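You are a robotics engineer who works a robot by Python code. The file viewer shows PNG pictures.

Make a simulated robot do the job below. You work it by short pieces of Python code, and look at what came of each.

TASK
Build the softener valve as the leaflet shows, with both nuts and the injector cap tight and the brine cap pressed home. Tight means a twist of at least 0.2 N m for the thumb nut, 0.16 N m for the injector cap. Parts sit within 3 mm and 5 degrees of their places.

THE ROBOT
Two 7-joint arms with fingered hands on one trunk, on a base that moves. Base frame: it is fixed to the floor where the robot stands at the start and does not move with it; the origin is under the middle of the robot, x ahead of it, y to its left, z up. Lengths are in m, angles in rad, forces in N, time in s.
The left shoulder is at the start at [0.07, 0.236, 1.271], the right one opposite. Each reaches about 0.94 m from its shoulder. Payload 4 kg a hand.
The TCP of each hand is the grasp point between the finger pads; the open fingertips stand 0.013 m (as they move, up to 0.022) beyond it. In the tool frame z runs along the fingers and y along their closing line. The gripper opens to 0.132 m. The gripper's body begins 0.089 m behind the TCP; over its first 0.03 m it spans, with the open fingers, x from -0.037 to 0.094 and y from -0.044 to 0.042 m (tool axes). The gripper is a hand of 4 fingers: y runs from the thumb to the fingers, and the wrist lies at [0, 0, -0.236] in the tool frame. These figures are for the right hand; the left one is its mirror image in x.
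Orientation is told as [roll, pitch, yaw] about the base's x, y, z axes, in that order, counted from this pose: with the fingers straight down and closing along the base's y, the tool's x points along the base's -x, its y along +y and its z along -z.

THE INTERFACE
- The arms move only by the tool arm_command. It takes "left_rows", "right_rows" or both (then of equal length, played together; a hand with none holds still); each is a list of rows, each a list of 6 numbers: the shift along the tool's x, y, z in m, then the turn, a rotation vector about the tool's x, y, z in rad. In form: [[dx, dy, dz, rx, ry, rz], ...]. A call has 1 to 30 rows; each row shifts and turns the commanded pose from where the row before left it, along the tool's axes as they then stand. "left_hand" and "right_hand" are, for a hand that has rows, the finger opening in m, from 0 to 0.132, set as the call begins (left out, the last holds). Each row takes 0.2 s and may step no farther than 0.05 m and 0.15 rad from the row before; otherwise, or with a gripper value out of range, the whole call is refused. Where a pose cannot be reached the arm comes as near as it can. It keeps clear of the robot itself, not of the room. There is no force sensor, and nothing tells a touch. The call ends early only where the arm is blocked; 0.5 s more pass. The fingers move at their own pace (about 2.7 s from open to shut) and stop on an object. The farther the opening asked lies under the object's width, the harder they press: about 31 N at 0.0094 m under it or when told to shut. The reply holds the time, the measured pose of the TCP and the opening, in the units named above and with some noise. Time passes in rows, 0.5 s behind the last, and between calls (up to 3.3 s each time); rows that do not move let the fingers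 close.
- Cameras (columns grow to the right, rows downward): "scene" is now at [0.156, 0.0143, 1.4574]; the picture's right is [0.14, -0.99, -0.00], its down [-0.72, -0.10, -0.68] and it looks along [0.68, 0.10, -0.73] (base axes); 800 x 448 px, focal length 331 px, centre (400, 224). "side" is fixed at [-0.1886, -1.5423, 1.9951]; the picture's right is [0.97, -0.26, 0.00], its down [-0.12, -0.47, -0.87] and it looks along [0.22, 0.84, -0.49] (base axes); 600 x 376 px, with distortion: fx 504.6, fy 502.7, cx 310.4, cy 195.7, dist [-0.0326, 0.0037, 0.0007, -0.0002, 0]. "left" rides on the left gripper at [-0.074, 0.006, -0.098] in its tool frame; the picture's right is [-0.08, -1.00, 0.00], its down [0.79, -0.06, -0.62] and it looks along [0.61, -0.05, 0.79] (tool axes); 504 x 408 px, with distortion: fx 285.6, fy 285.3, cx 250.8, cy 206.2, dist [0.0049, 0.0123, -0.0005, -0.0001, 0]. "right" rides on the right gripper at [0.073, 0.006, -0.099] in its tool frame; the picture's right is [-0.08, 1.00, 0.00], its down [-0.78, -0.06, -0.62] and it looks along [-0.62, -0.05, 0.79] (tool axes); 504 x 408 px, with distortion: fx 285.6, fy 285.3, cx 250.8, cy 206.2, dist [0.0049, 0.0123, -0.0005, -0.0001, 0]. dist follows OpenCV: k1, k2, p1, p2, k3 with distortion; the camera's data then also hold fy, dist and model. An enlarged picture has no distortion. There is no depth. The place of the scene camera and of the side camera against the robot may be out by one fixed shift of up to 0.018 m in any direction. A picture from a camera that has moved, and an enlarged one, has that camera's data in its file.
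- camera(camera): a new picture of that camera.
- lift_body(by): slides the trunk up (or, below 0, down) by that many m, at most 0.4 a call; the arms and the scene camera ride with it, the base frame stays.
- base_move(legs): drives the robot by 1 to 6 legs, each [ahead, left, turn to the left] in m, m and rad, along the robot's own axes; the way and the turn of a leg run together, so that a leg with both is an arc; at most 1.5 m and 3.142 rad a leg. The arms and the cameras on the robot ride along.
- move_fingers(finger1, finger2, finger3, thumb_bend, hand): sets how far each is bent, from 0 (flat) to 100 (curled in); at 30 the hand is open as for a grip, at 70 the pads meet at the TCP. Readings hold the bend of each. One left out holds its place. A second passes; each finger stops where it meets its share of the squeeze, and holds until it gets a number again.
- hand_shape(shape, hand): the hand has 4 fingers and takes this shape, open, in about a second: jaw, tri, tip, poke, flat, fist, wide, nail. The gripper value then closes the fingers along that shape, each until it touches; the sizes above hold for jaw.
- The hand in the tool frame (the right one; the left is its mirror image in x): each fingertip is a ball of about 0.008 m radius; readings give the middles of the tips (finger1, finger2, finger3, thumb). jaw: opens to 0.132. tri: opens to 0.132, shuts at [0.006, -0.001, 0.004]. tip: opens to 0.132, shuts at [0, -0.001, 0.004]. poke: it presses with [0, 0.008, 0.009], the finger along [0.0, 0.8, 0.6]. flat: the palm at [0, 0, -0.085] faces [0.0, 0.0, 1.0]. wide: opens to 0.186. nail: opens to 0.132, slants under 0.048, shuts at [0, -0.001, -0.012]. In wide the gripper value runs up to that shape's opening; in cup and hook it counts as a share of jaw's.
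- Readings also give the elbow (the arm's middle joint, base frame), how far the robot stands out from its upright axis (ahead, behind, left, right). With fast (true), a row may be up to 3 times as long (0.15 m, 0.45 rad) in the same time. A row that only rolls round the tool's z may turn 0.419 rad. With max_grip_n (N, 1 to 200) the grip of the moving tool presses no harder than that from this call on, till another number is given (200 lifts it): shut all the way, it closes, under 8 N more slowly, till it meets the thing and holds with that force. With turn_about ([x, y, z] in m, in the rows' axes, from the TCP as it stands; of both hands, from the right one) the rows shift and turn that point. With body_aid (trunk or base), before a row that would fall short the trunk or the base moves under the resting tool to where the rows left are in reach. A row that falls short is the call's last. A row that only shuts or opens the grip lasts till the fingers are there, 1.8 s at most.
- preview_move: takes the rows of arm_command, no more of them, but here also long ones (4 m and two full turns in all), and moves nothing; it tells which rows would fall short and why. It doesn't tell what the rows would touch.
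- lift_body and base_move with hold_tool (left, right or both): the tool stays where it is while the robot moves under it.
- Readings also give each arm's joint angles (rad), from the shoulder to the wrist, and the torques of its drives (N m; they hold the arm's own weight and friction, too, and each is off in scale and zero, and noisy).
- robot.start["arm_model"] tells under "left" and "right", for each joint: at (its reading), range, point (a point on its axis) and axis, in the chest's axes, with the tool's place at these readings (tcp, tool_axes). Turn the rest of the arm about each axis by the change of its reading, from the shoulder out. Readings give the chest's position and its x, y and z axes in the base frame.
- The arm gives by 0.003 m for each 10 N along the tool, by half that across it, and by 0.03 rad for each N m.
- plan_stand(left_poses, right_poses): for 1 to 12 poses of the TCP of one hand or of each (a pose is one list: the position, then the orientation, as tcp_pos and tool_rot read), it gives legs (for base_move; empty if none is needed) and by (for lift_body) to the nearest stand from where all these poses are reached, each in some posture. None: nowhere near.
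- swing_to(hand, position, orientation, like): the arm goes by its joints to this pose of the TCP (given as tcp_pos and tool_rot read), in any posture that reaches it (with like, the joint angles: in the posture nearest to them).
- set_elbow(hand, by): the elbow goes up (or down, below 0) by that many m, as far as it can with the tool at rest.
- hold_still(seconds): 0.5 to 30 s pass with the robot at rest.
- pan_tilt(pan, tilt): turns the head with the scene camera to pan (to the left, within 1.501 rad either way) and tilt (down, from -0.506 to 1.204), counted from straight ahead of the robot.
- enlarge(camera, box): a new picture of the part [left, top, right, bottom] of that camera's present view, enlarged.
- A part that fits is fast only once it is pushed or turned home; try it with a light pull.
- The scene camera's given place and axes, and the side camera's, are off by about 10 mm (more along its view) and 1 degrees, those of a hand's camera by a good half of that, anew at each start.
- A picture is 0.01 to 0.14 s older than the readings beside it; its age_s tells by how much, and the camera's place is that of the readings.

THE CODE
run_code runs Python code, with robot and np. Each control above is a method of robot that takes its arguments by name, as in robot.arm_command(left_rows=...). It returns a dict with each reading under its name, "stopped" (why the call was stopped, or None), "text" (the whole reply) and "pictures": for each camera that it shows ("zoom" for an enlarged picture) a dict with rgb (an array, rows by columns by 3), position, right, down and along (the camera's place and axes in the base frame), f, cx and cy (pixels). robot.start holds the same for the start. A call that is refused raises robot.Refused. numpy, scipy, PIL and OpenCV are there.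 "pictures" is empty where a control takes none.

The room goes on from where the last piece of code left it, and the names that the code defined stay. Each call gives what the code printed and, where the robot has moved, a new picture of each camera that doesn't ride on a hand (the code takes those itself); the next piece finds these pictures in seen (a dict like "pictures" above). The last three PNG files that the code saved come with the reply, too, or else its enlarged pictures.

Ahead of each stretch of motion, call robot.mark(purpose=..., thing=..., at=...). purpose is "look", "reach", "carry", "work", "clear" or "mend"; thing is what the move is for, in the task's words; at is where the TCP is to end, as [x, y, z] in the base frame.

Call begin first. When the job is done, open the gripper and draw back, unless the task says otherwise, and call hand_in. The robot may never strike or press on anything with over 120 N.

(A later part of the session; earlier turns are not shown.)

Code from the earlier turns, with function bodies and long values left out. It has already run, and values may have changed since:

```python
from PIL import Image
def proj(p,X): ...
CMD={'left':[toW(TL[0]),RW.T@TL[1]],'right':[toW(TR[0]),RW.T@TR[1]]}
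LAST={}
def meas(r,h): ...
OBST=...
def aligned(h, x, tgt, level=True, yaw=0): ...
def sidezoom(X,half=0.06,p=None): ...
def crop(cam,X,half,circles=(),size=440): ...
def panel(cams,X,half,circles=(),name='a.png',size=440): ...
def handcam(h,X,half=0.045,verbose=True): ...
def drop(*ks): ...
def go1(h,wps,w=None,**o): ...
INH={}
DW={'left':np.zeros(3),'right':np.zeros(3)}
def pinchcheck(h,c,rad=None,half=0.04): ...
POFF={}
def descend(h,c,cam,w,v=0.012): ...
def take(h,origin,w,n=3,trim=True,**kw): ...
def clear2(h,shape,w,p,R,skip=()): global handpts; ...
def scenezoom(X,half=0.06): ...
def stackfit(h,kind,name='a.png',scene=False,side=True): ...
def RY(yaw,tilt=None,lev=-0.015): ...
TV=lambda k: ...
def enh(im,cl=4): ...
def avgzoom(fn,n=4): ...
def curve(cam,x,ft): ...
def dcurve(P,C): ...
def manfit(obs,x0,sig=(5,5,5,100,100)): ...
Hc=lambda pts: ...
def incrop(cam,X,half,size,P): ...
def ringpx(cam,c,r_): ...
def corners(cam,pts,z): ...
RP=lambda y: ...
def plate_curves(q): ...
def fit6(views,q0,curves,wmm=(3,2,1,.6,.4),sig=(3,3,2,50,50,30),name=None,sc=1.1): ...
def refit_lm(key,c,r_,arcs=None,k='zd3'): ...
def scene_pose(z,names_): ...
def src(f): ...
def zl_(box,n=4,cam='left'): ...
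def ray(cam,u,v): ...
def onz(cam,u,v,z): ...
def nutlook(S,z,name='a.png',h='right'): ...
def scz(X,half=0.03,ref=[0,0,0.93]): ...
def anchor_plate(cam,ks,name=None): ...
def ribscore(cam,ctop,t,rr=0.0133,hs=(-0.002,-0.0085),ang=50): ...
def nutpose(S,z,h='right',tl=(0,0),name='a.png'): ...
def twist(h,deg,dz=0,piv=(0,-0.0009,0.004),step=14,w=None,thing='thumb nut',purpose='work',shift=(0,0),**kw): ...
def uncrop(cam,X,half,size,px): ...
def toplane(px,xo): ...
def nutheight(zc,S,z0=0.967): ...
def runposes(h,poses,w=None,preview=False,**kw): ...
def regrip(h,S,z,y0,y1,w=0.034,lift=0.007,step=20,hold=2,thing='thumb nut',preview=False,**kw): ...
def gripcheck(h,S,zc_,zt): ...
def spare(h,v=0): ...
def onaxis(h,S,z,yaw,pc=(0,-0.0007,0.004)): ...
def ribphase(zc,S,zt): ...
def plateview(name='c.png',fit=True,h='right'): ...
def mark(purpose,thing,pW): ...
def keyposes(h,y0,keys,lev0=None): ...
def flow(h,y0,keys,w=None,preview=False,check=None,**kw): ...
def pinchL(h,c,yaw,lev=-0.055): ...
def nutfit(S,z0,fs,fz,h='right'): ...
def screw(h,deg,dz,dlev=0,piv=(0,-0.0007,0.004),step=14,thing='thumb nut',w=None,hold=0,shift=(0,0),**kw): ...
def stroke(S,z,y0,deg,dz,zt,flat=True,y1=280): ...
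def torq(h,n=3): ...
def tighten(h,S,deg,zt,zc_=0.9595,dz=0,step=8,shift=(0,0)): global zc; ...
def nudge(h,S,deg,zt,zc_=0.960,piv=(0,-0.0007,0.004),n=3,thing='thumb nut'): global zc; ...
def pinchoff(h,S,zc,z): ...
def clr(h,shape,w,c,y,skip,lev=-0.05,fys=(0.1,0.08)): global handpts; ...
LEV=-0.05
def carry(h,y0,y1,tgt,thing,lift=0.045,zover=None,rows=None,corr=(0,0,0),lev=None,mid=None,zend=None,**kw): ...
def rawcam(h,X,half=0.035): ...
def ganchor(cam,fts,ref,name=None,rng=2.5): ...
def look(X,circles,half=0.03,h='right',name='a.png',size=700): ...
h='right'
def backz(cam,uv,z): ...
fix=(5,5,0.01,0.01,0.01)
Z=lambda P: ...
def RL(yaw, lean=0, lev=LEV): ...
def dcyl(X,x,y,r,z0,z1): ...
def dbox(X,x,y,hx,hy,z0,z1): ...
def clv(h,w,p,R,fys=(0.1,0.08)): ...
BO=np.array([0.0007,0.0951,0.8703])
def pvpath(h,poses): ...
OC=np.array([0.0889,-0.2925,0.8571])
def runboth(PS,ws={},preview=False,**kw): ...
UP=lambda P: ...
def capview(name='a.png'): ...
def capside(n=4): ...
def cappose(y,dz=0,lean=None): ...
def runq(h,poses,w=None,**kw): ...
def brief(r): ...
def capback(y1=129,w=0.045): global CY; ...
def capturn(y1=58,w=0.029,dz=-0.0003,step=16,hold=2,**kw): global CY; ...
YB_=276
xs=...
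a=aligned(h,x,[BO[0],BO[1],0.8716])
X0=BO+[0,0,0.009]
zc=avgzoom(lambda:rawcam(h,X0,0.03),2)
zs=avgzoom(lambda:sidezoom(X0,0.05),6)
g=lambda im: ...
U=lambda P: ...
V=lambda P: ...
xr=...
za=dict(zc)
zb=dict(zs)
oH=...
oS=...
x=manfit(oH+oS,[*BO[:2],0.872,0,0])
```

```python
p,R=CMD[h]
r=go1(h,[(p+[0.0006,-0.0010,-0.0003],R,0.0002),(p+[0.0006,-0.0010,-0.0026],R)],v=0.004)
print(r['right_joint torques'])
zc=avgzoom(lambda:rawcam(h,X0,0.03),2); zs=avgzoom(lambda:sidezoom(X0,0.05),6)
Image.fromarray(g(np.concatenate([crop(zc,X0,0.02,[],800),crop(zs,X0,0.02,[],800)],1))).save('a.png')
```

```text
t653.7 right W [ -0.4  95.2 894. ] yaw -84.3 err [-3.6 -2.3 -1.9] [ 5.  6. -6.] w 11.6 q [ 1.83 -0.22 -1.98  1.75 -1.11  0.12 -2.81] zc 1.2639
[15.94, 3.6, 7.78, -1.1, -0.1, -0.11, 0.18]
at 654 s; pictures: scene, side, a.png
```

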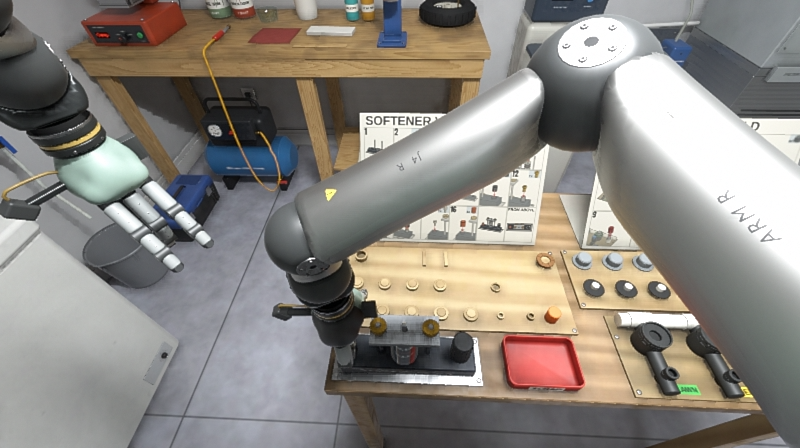

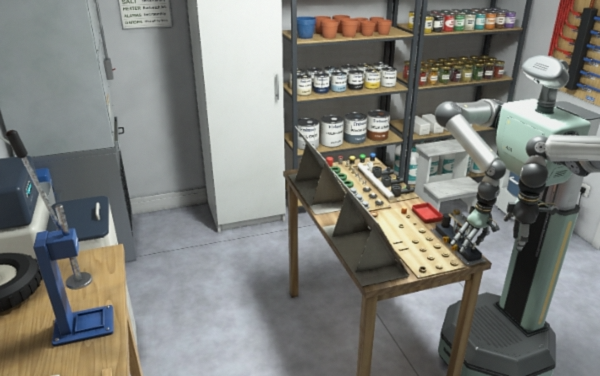

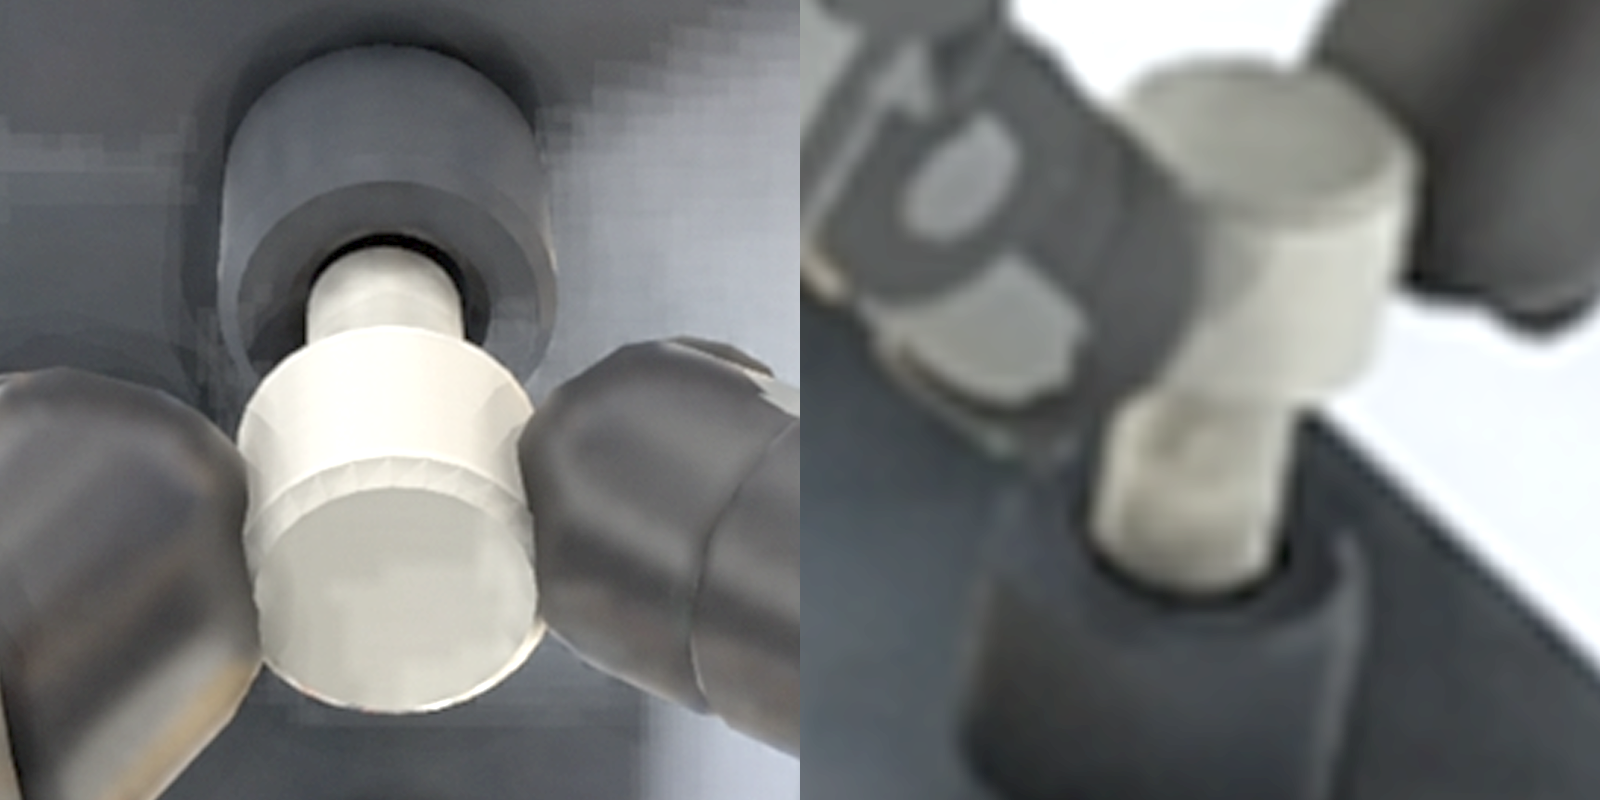

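```python
p,R=CMD[h]
r=go1(h,[(p+[0,0.0002,-0.004],R)],v=0.008)
e=meas(r,h)[0]-CMD[h][0]
if e[2]<0.0003:
    r=go1(h,[(p+[0,0.0002,-0.012],R)],v=0.008)
print(r['right_fingertips'],r['right_joint torques'])
zc=avgzoom(lambda:rawcam(h,X0,0.03),2); zs=avgzoom(lambda:sidezoom(X0,0.05),6)
Image.fromarray(g(np.concatenate([crop(zc,X0,0.022,[],800),crop(zs,X0,0.022,[],800)],1))).save('a.png')
```

```text
t654.2 right W [ -0.2  94.4 889.7] yaw -84.2 err [-3.3 -3.3 -2.2] [ 2.  4. -5.] w 11.6 q [ 1.82 -0.22 -1.99  1.75 -1.11  0.12 -2.81] zc 1.265
t655.1 right W [  0.4  95.  882.8] yaw -84.2 err [-2.8 -2.8 -1.1] [ 2.  4. -5.] w 11.6 q [ 1.81 -0.23 -2.    1.74 -1.1   0.11 -2.82] zc 1.265
[[0.0228, 0.0776, 0.0038], [-0.0001, 0.0118, 0.0049], [-0.023, 0.0895, -0.0008], [-0.0001, -0.016, 0.0028]] [16.03, 3.74, 7.49, -1.34, -0.21, -0.14, 0.2]
at 655 s; pictures: scene, side, a.png
```

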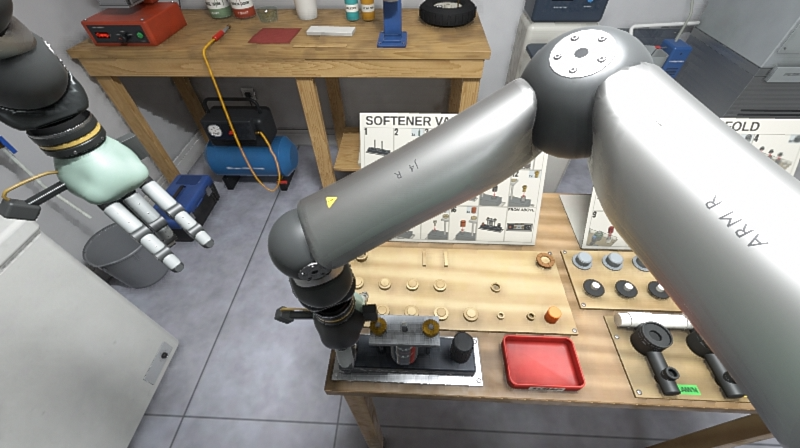

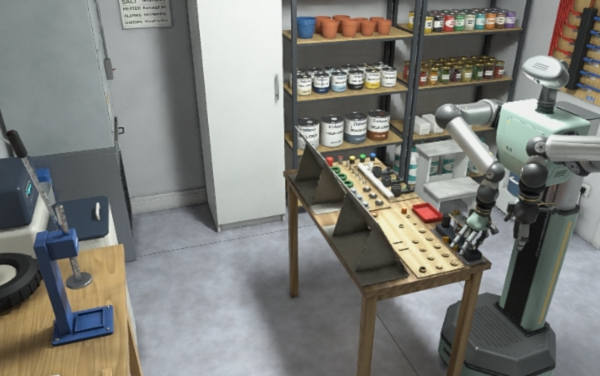

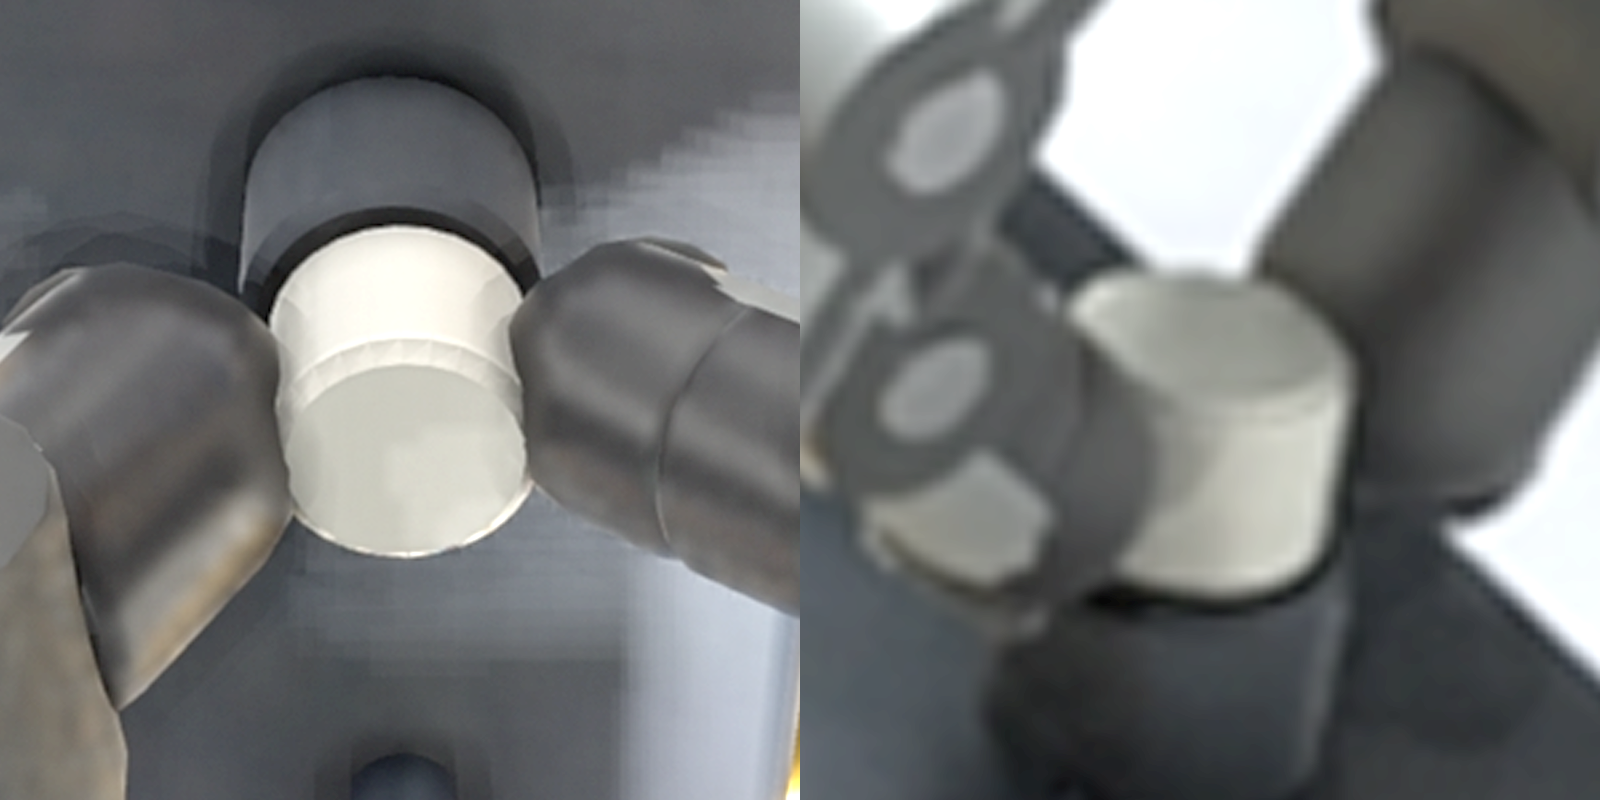

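```python
p,R=CMD[h]
r=go1(h,[(p+[0,0,-0.0014],R)],v=0.006)
OBST['boss']=(BO[0],BO[1],0.009,0.882)
p,R=CMD[h]
cO=OC-[0,0,0.0055]; YO=231
ph=pinchL(h,cO+[0,0,0.026],YO,LEV)
k1=[(2,p+[0,0,0.001],276,LEV),(4,p+[0,0.001,0.015],276,LEV),(6,p+[0.005,0.004,0.032],275,LEV)]
k2=[(10,np.array([0.085,0.110,0.93]),269,LEV),(14,np.array([0.13,0.01,0.935]),258,LEV),(19,np.array([0.122,-0.16,0.93]),241,LEV),(23,np.r_[ph[:2]+[0.004,0.012],0.90],YO+1,LEV),(26,ph,YO,LEV)]
PR,f=keyposes(h,276,k1+k2)
# keep the present lean until the hand has risen
PR=[(P,(R if i<4 else Q)) for i,(P,Q) in enumerate(PR)]
print([clv(h,0.03,P,Q) for P,Q in PR[:16]],min(clear2(h,'tip',0.036,P,Q,('plate','nutL','studL'))[0] for P,Q in PR[6:]))
runposes(h,PR,preview=True)
mark('clear','brine valve',PR[5][0])
r=runposes(h,PR[:6],0.028)
mark('reach','brine cap',pinchL(h,cO,YO,LEV))
r=runposes(h,PR[6:],0.037,fast=f)
zc=handcam(h,cO,0.04)
X0=BO+[0,0,0.003]
zs=avgzoom(lambda:sidezoom(X0,0.05),4); zz=scz(X0,0.035)
panel([zc],cO,0.035,[(OC-[0,0,0.001],0.0124),(np.r_[OC[:2],0.8296],0.0124)],'a.png',800)
panel([zs,zz],X0,0.025,[(BO-[0,0,0.013],0.009),(BO+[0,0,0.0114],0.0065)],'b.png',700)
```

```text
t655.5 right W [  0.1  95.6 881.4] yaw -84.2 err [-3.  -2.1 -1.1] [ 4.  4. -5.] w 11.6 q [ 1.8  -0.23 -2.    1.74 -1.1   0.11 -2.82] zc 1.265
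max step [0.039 0.064]
[(11, 'body'), (12, 'body'), (17, 'body'), (25, 'nutL'), (31, 'plate'), (32, 'plate'), (33, 'plate'), (37, 'nutL'), (41, 'plate'), (46, 'plate'), (45, 'plate'), (40, 'plate'), (45, 'plate'), (50, 'plate'), (50, 'plate'), (50, 'plate')] (16, 'ocap')
26 rows ['every row is in reach']
t658.2 right W [  3.3  99.2 913.3] yaw -85.4 err [-4.9 -2.5 -1.2] [-1. -0. -6.] w 27.9 q [ 1.86 -0.19 -1.95  1.77 -1.12  0.14 -2.8 ] zc 1.2649
   [1.0, 62.0, 3.0, 61.0] [[23.8, 103.2, -11.4], [0.2, 21.7, 4.5], [-22.4, 99.3, -10.9], [-0.7, -24.2, 2.9]] [15.64, 4.06, 8.25, -0.97, -0.21, -0.03, 0.22]
t662.7 right W [  85.6 -297.   882.5] yaw -129.3 err [-2.4 -4.2  0.6] [ 1.  7. -5.] w 36.2 q [ 1.87  0.89 -2.23  2.08 -1.12 -0.08 -2.86] zc 1.2716
   [1.0, 59.0, 3.0, 59.0] [[23.8, 103.2, -11.4], [0.2, 25.5, 5.7], [-22.4, 99.3, -10.9], [0.1, -28.0, 3.7]] [15.2, -1.17, 7.74, 0.51, -0.16, 0.07, 0.25]
no landmarks
scene d [-0.31 -0.16 -0.17  0.13 -0.03 -0.04] 6 1.21
at 663 s; pictures: scene, side, a.png, b.png
```

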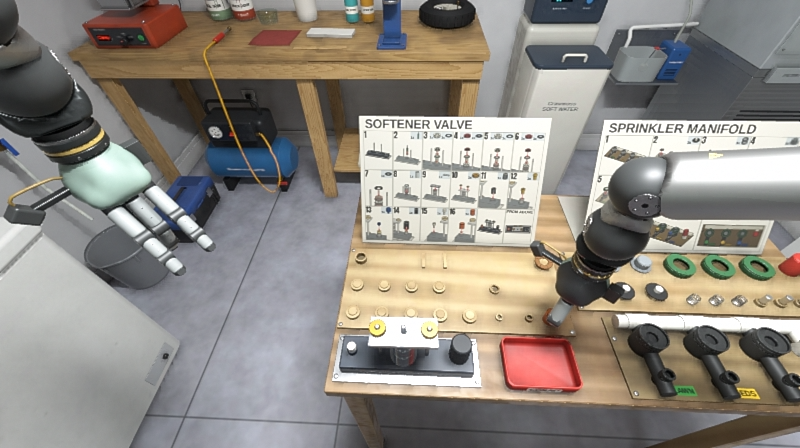

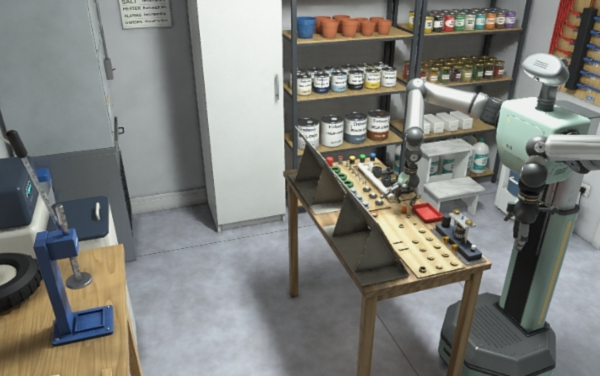

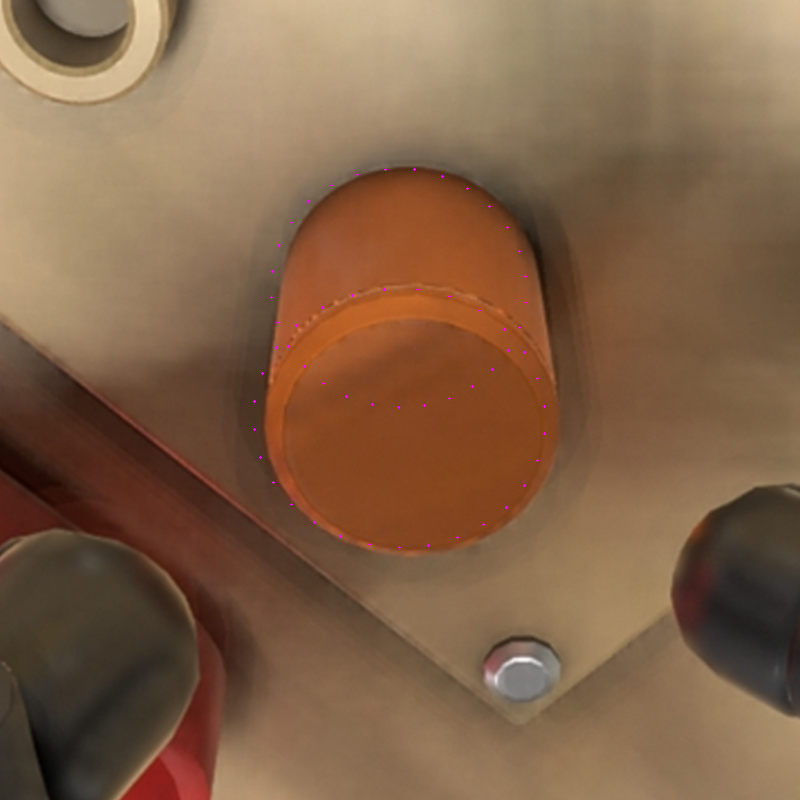

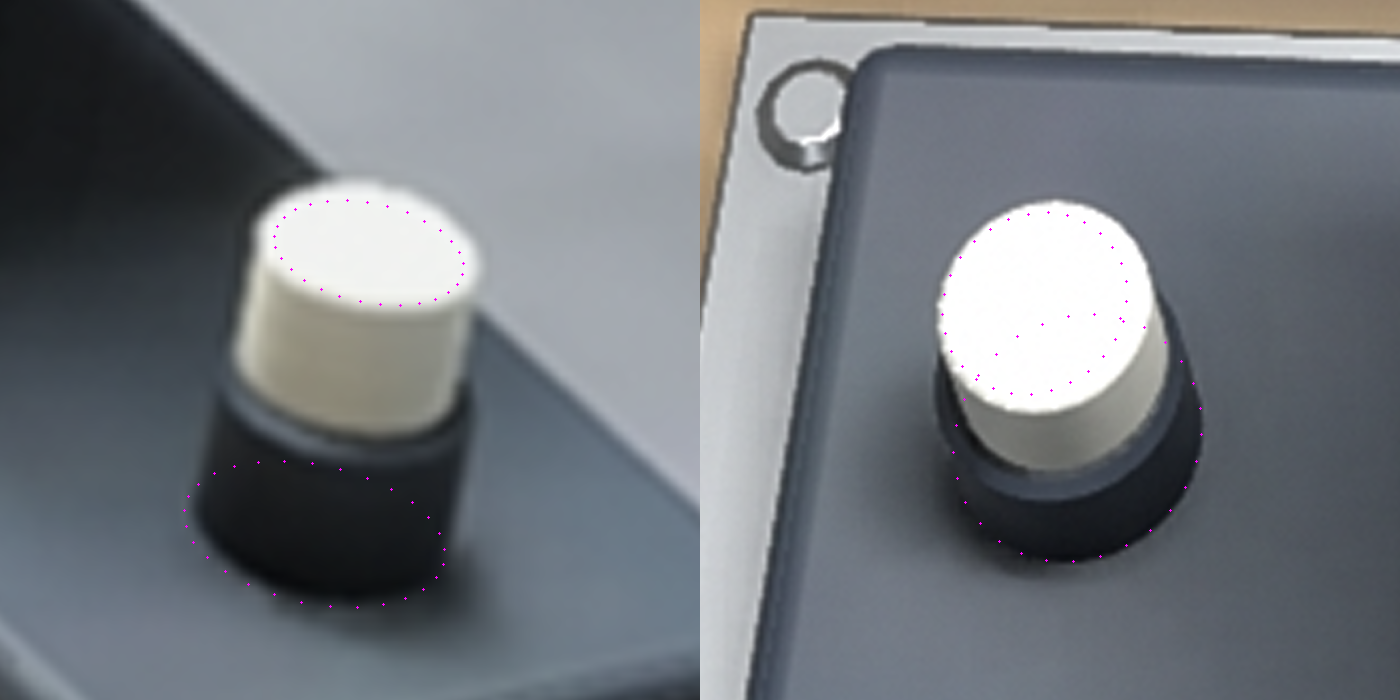

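```python
z=robot.enlarge(camera='scene',box=[415,200,545,246])['pictures']['zoom']['rgb']; Image.fromarray(z).resize((z.shape[1]*2,z.shape[0]*2),Image.LANCZOS).save('b.png')
U=lambda P:uncrop(zc,cO,0.035,800,P)
xo=manfit([(zc,('c',0.0275,0.0109,None),U([(413,319),(285,432),(542,432),(412,547)])),(zc,('c',0.026,0.0124,None),U([(413,294),(265,422),(559,422),(412,554)])),(zc,('c',0,0.0124,None),U([(410,167),(340,187),(480,187)]))],[*OC[:2],0.8296,0,0],sig=(3,3,0.7,0.01,0.01))
O2=xo[:3].copy(); cO=O2+[0,0,0.0275-0.0058]
r=descend(h,cO,zc,0.037)
zc=pinchcheck(h,cO)
zs=avgzoom(lambda:sidezoom(cO,0.05),3)
panel([zc,zs],cO,0.035,[(O2+[0,0,0.026],0.0124)],'a.png',700)
```

```text
manfit [  89.8 -293.2  830.9   -0.    -0. ] [[-0.2, -0.2, -0.0, 0.1], [-0.3, 0.1, 0.0, 0.3], [0.5, 0.4, 0.5]]
tips read [  86.2 -297.4  878.5] seen [  86.2 -297.4  878.5] aim [  89.8 -293.2  852.6]
t664.1 right W [  86.5 -292.8  855.5] yaw -129.3 err [-5.1 -4.3 -0.5] [ 1.  7. -5.] w 36.2 q [ 1.8   0.86 -2.23  2.03 -1.08 -0.12 -2.88] zc 1.2717
no landmarks
pinch off (tool axes) seen [-1.7 -2.1  1. ] read [-1.7 -2.1  1. ]
at 664 s; pictures: scene, side, b.png, a.png
```

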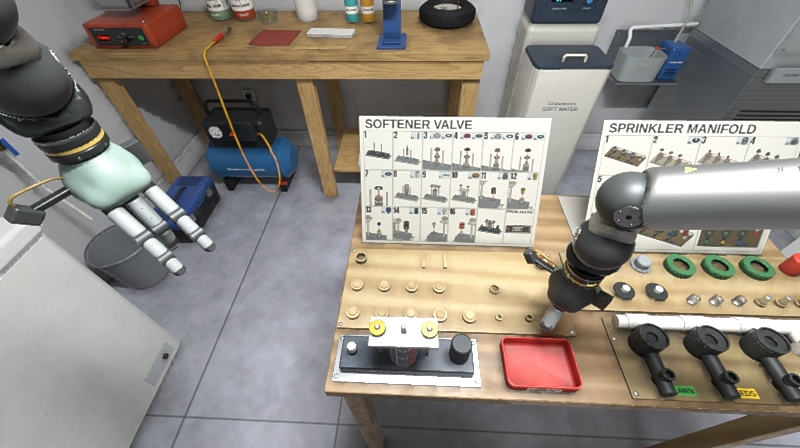

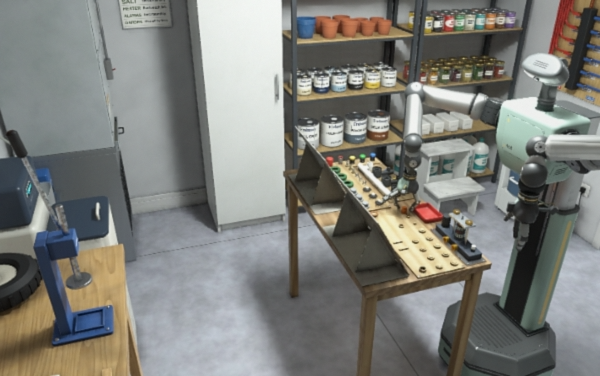

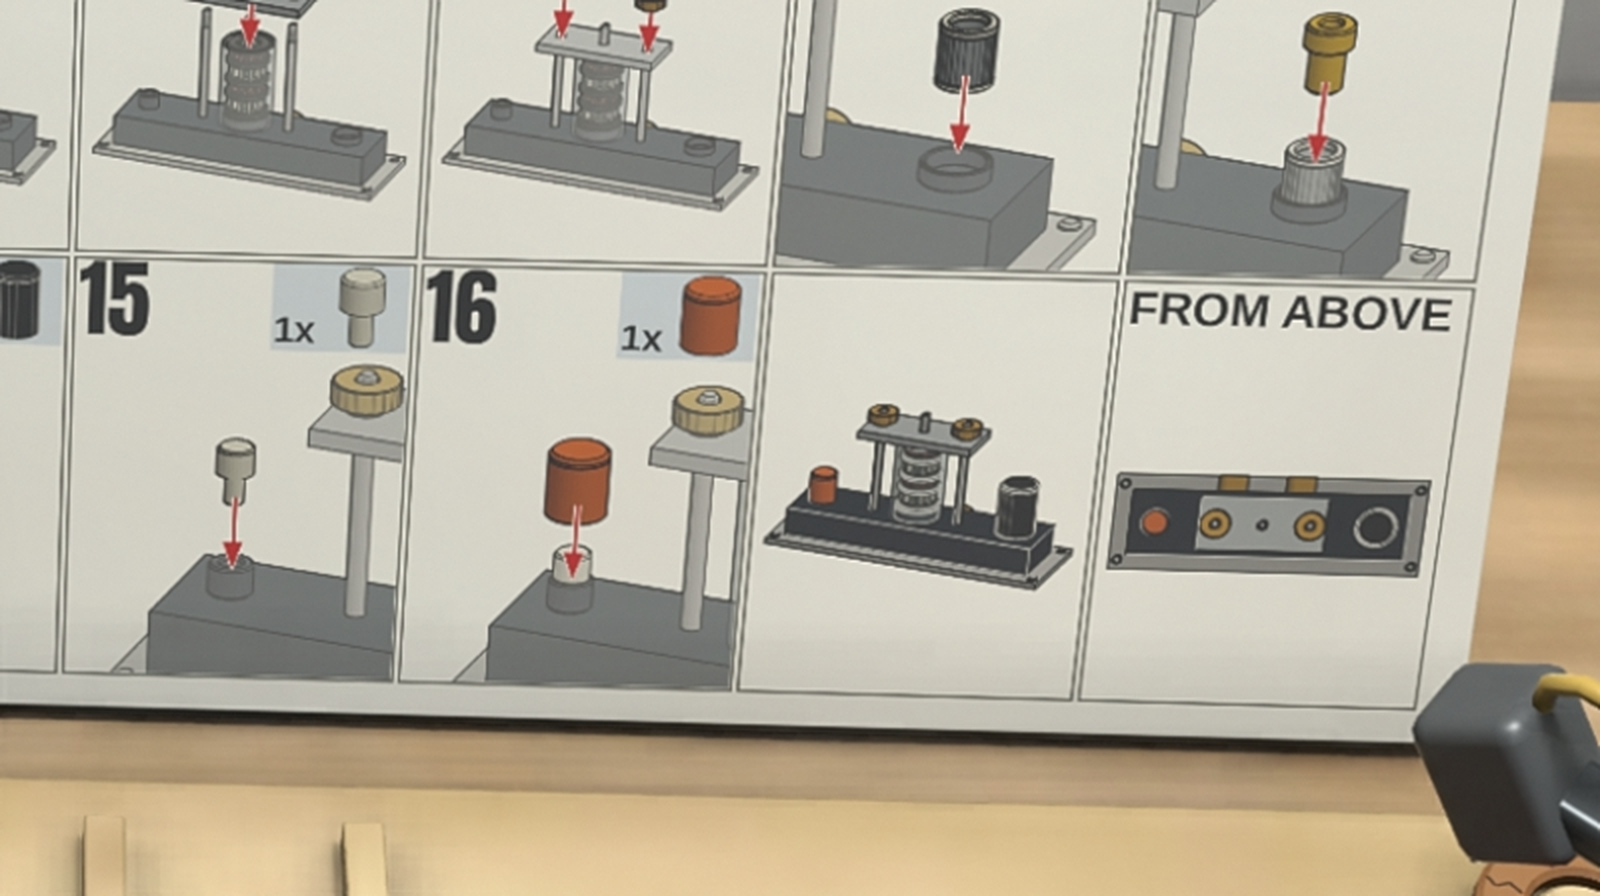

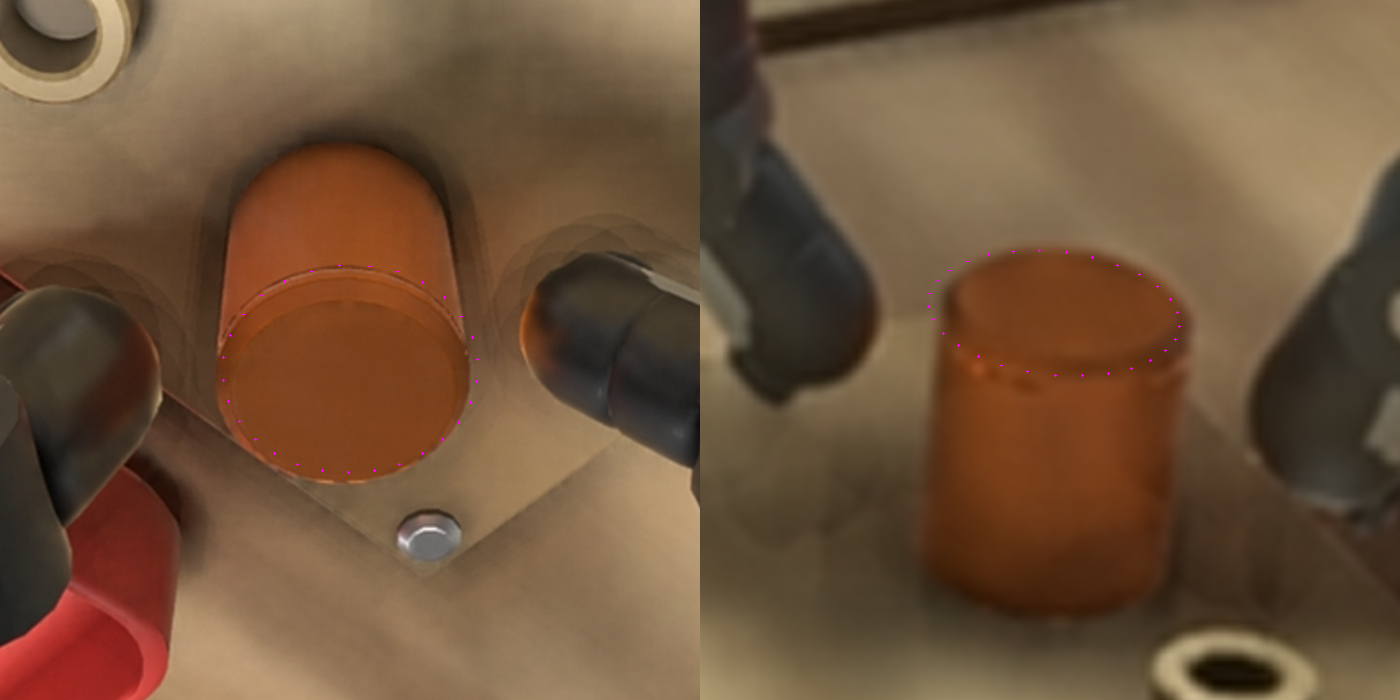

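```python
POFF[h]=CMD[h][1]@np.array([-0.0014,-0.0004,0.0014])
r=take(h,np.r_[O2[:2],0.8296],0.018,n=4,max_grip_n=12)
Tm0=meas(LAST,h)
zc=rawcam(h,cO,0.04); zs=avgzoom(lambda:sidezoom(cO,0.05),3)
panel([zc,zs],cO,0.035,[],'a.png',700)
print(INH[h],Tm0[0])
```

```text
t665.3 right W [  86.5 -292.   856.9] yaw -129.3 err [-6.3 -4.4 -0.5] [ 1.  7. -5.] w 21.0 q [ 1.8   0.86 -2.23  2.03 -1.08 -0.12 -2.88] zc 1.2716
  tips [[0.1, 16.7, 5.6], [-0.5, -20.3, 2.3]]
[-0.0062 -0.0002  0.0278] [ 0.0865 -0.292   0.8569]
at 665 s; pictures: scene, side, a.png
```

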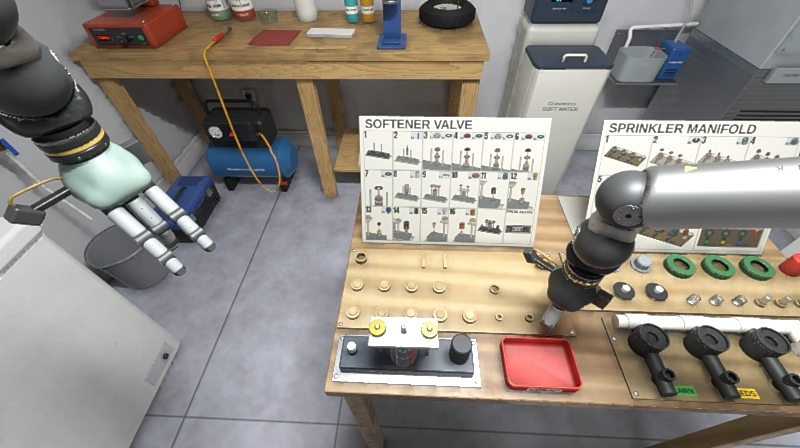

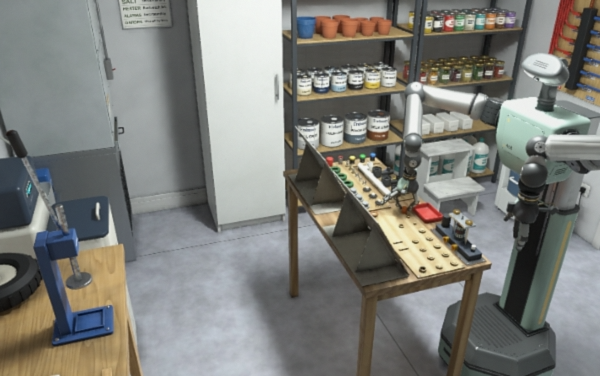

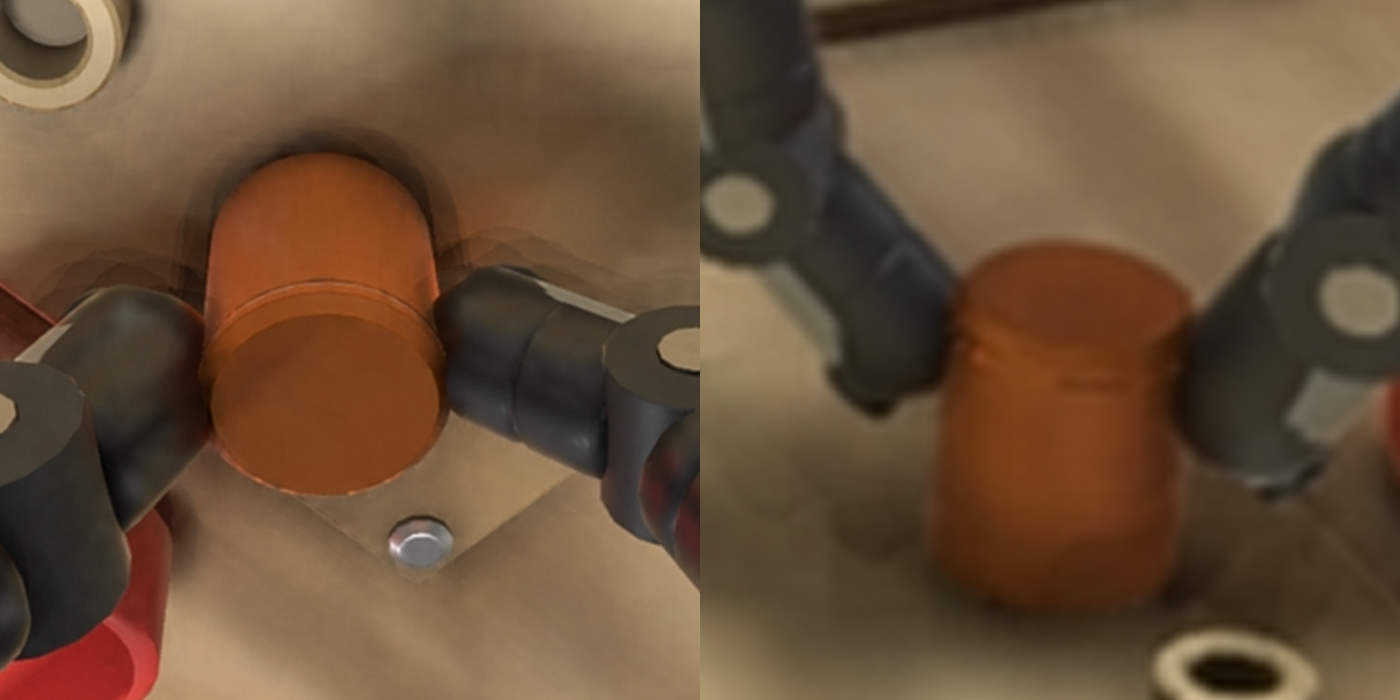

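```python
drop('ocap')
p,R=CMD[h]
offT=np.array([0.0003,-0.0029,0.0272])
pe=np.r_[BO[:2],0.8875]-RY(YB_,lev=LEV)@offT-DW[h]+[0.0035,0.0028,0.002]
keys=[(2,p+[0,0,0.010],YO,LEV),(5,p+[0.002,0.008,0.045],YO,LEV),(11,np.array([0.125,-0.13,0.93]),245,LEV),(16,np.array([0.13,0.02,0.935]),260,LEV),(20,np.array([0.085,0.108,0.936]),271,LEV),(24,np.r_[pe[:2]+[0.003,0.003],0.930],YB_,LEV),(27,pe,YB_,LEV)]
PR,f=keyposes(h,YO,keys); print([clv(h,0.022,P,Q) for P,Q in PR[8:]])
mark('carry','brine cap',pe-[0,0,0.028])
r=runposes(h,PR,fast=f)
X0=BO+[0,0,0.019]
zc=avgzoom(lambda:rawcam(h,X0,0.038),2); zs=avgzoom(lambda:sidezoom(X0,0.05),6)
Image.fromarray(g(crop(zc,X0,0.033,[],1000))).save('a.png'); Image.fromarray(g(crop(zs,X0,0.036,[],1000))).save('b.png')
```

```text
max step [0.032 0.054]
[(80, 'tray'), (87, 'plate'), (68, 'plate'), (54, 'plate'), (50, 'plate'), (51, 'plate'), (51, 'plate'), (51, 'plate'), (47, 'plate'), (43, 'plate'), (45, 'plate'), (45, 'plate'), (39, 'plate'), (35, 'nutL'), (32, 'plate'), (31, 'plate'), (29, 'plate'), (29, 'plate'), (28, 'plate')]
t671.2 right W [ -0.4  95.7 914.4] yaw -84.6 err [-4.6 -2.3 -2.4] [ -4.   3. -11.] w 21.3 q [ 1.81 -0.17 -1.91  1.78 -1.17  0.11 -2.82] zc 1.2674
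   [26.0, 65.0, 26.0, 63.0] [[22.3, 77.2, 4.7], [0.1, 16.7, 5.6], [-22.3, 77.7, 3.6], [-0.5, -20.3, 2.3]] [15.81, 3.62, 8.18, -1.36, 0.02, -0.14, 0.18]
at 671 s; pictures: scene, side, a.png, b.png
```

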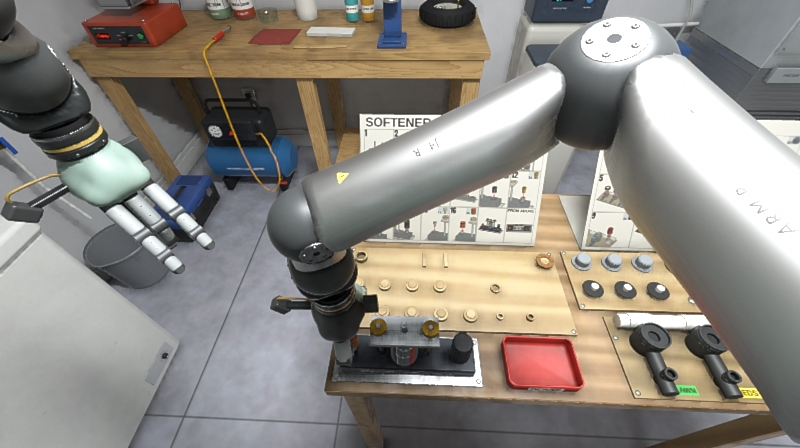

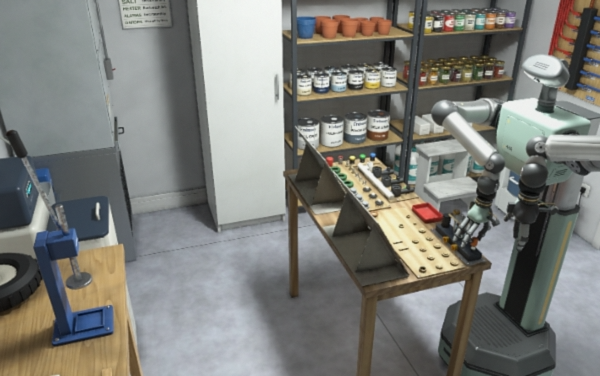

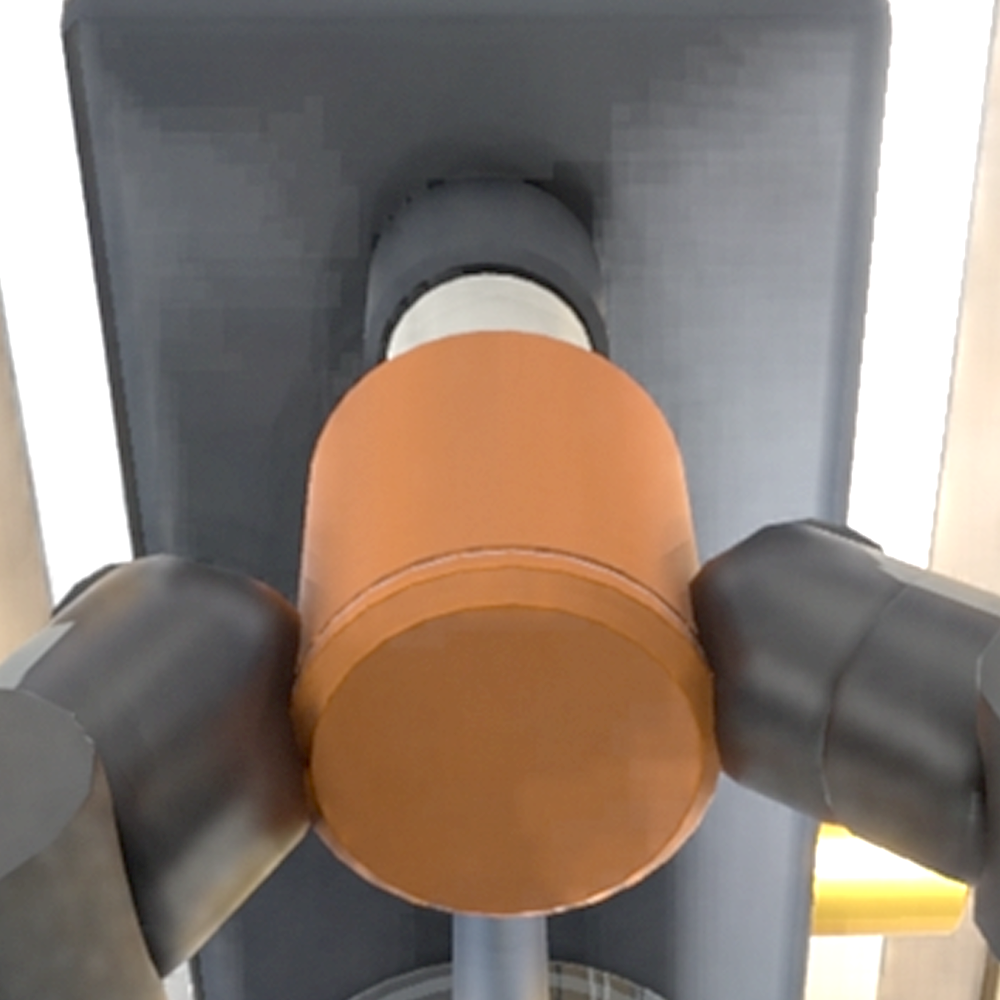

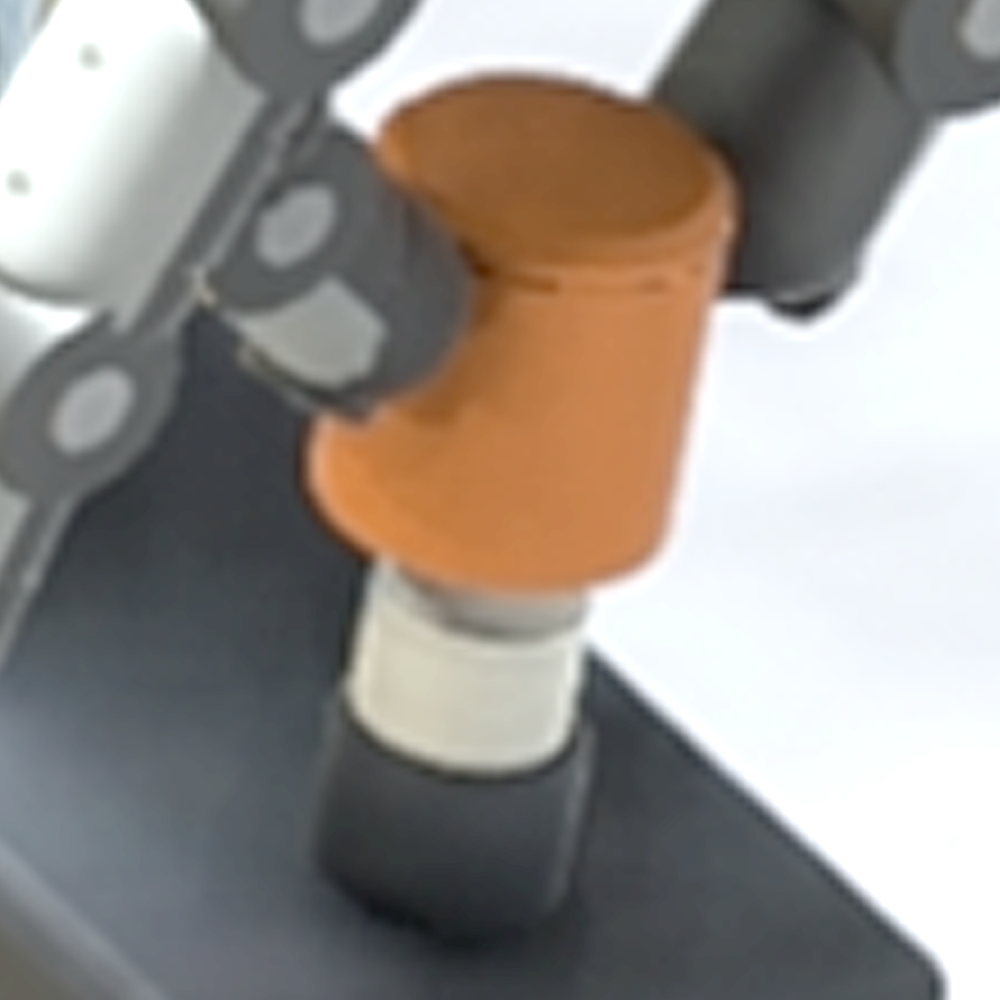

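```python
U=lambda P:uncrop(zc,X0,0.033,1000,P); V=lambda P:uncrop(zs,X0,0.036,1000,P)
xr=manfit([(zc,('c',0,0.008,None),U([(487,262),(430,277),(392,312),(545,277),(585,315)])),
 (zc,('c',-0.013,0.009,None),U([(482,177),(425,192),(385,230),(545,190),(585,230)])),
 (zc,('c',-0.0008,0.009,None),U([(364,350),(609,345)]))],[*BO,0,0],sig=fix)
za=dict(zc); za['position']=zc['position']-(xr[:3]-BO)
xv=manfit([(za,('c',0,0.0075,None),U([(488,273),(440,286),(400,322),(540,286),(580,325)]))],[*BO,0,0],sig=fix)
zb=dict(zs); zb['position']=zs['position']-(xs[:3]-BO)
xs2=manfit([(zs,('c',-0.001,0.0092,None),V([(333,720),(598,735)])),(zs,('c',-0.013,0.0092,None),V([(312,850),(570,885)])),(zs,('c',0,0.0077,None),V([(480,772),(400,755),(550,755)]))],[*BO,0,0],sig=fix)
OH=0.0275
oH=[(za,('c',0,0.0124,None),U([(497,330),(420,345),(350,390),(315,450),(575,345),(645,390),(680,450)])),
 (za,('c',OH,0.0113,None),U([(507,604),(410,627),(335,695),(311,770),(610,625),(680,690),(703,765)])),
 (za,('c',OH-0.0015,0.0124,None),U([(505,567),(400,590),(610,588),(510,916),(400,897),(620,890)]))]
oS=[(zb,('c',0,0.0125,None),V([(306,470),(350,540),(440,582),(530,595),(620,578),(668,535)])),
 (zb,('c',OH,0.0115,None),V([(530,72),(420,95),(640,95),(712,175),(590,240)]))]
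x=manfit(oH+oS,[*BO[:2],0.887,0,0])
x1=manfit(oH,[*BO[:2],0.887,0,0],sig=(5,5,1,100,100))
x2=manfit(oS,[*BO[:2],0.887,0,0],sig=(5,5,1,100,100)); print(BO)
```

```text
manfit [  0.1  95.1 870.3  -0.    0. ] [[0.1, 0.0, 0.0, 0.0, 0.0], [-0.1, -0.1, -0.1, 0.1, -0.1], [-0.0, -0.1]]
manfit [  0.8  94.7 870.3   0.    0. ] [[0.1, -0.0, -0.1, 0.0, -0.1]]
manfit [ -0.4  94.6 870.3   0.   -0. ] [[0.2, 0.2], [-0.3, 0.1], [0.0, 0.4, -0.5]]
manfit [  1.4  94.6 888.8  -1.2 -42.2] [[0.3, 0.3, 0.4, 0.3, 0.2, 0.1, -0.1], [0.0, -0.1, -0.4, -0.1, 0.0, -0.4, -0.2], [0.3, 0.3, 0.2, 0.6, 0.7, 0.5], [0.6, 0.7, 0.7, 0.6, 0.1, -0.3], [0.9, 0.2, 1.1, -0.0, -0.9]]
manfit [  1.1  95.5 890.4   5.1 -39.1] [[0.1, 0.1, 0.1, -0.0, 0.1, 0.1, -0.0], [0.0, -0.1, -0.5, -0.3, -0.0, -0.5, -0.4], [0.3, 0.2, 0.1, 0.3, 0.3, 0.2]]
manfit [  0.8  93.3 887.5 -28.9 -57.9] [[0.1, 0.5, 0.7, 0.6, 0.2, 0.1], [1.1, 0.1, 1.4, 0.2, -0.5]]
[0.0007 0.0951 0.8703]
at 671 s; pictures: none, as the robot has not moved
```

```python
a,b=proj(zs,np.array([[0.0007-0.0104,0.0951+0.0069,0.888],[0.0007-0.0104,0.0951+0.0069,0.914]])); print('vertical lean',(b[0]-a[0])/(a[1]-b[1]),'seen',67/330)
for OH in (0.0275,0.0285,0.0295,0.0305):
    oH=[(za,('c',0,0.0126,None),U([(497,330),(420,345),(350,390),(315,450),(575,345),(645,390),(680,450)])),
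     (za,('c',OH,0.0112,None),U([(507,604),(410,627),(335,695),(311,770),(610,625),(680,690),(703,765)])),
     (za,('c',OH-0.0015,0.0126,None),U([(505,567),(400,590),(610,588),(510,916),(400,897),(620,890)]))]
    oS=[(zb,('c',0,0.0129,None),V([(306,470),(350,540),(440,582),(530,595),(620,578),(668,535)])),
     (zb,('c',OH,0.0116,None),V([(530,72),(420,95),(640,95),(712,175),(590,240)])),(zb,('c',OH-0.0015,0.0129,None),V([(737,200)]))]
    print(OH); x=manfit(oH+oS,[*BO[:2],0.887,0,0])
```

```text
vertical lean 0.1982462390065167 seen 0.20303030303030303
0.0275
manfit [  1.3  94.5 889.    0.7 -35.2] [[0.3, 0.2, 0.3, 0.1, 0.1, 0.1, -0.1], [0.1, 0.0, -0.3, -0.0, 0.1, -0.3, -0.1], [0.1, 0.1, -0.0, 0.3, 0.3, 0.2], [0.2, 0.6, 0.6, 0.5, 0.0, -0.7], [0.6, -0.0, 0.9, -0.2, -0.9], [0.3]]
0.0285
manfit [  1.2  94.2 888.4   1.8 -19.6] [[0.1, 0.1, 0.2, 0.1, 0.0, 0.0, -0.1], [0.1, 0.0, -0.3, -0.1, 0.1, -0.3, -0.1], [0.1, 0.1, -0.0, -0.0, 0.0, -0.0], [0.0, 0.2, 0.1, 0.0, -0.4, -0.7], [0.2, -0.3, 0.5, -0.5, -0.7], [0.1]]
0.0295
manfit [  1.2  94.  887.8   2.8  -4.4] [[-0.0, -0.0, 0.1, 0.0, -0.1, 0.0, -0.0], [0.1, 0.0, -0.3, -0.2, 0.1, -0.3, -0.2], [0.1, 0.1, -0.0, -0.4, -0.3, -0.3], [-0.1, -0.2, -0.3, -0.5, -0.8, -0.6], [-0.2, -0.6, 0.1, -0.7, -0.6], [-0.1]]
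0.0305
manfit [  1.1  93.6 887.    4.1   9.2] [[-0.1, -0.1, 0.0, 0.0, -0.1, 0.0, 0.1], [0.1, -0.0, -0.3, -0.2, 0.1, -0.3, -0.2], [0.1, 0.1, -0.0, -0.6, -0.5, -0.5], [-0.4, -0.8, -1.0, -1.1, -1.2, -0.2], [-0.5, -0.7, -0.1, -0.8, -0.6], [-0.1]]
at 671 s; pictures: none, as the robot has not moved
```

```python
x=np.array([0.0012,0.0941,0.8881,0.002,-0.012])
a1=aligned(h,x,[BO[0]-0.0003,BO[1]-0.0002,0.885]); a2=aligned(h,x,[BO[0]-0.0003,BO[1]-0.0002,0.8735])
r=go1(h,[(*a1,0.0004),a2],v=0.008)
print(r['right_joint torques'])
X0=BO+[0,0,0.008]
zc=avgzoom(lambda:rawcam(h,X0,0.038),2); zs=avgzoom(lambda:sidezoom(X0,0.05),6)
Image.fromarray(g(crop(zc,X0,0.033,[],1000))).save('a.png'); Image.fromarray(g(crop(zs,X0,0.03,[],1000))).save('b.png')
```

```text
t672.0 right W [  0.7  96.8 900.1] yaw -83.9 err [-2.7 -2.3 -2.1] [-2.  6.  0.] w 21.3 q [ 1.79 -0.19 -1.94  1.75 -1.16  0.09 -2.84] zc 1.2674
[16.55, 3.22, 8.38, -0.55, -0.05, -0.09, 0.29]
at 672 s; pictures: scene, side, a.png, b.png
```

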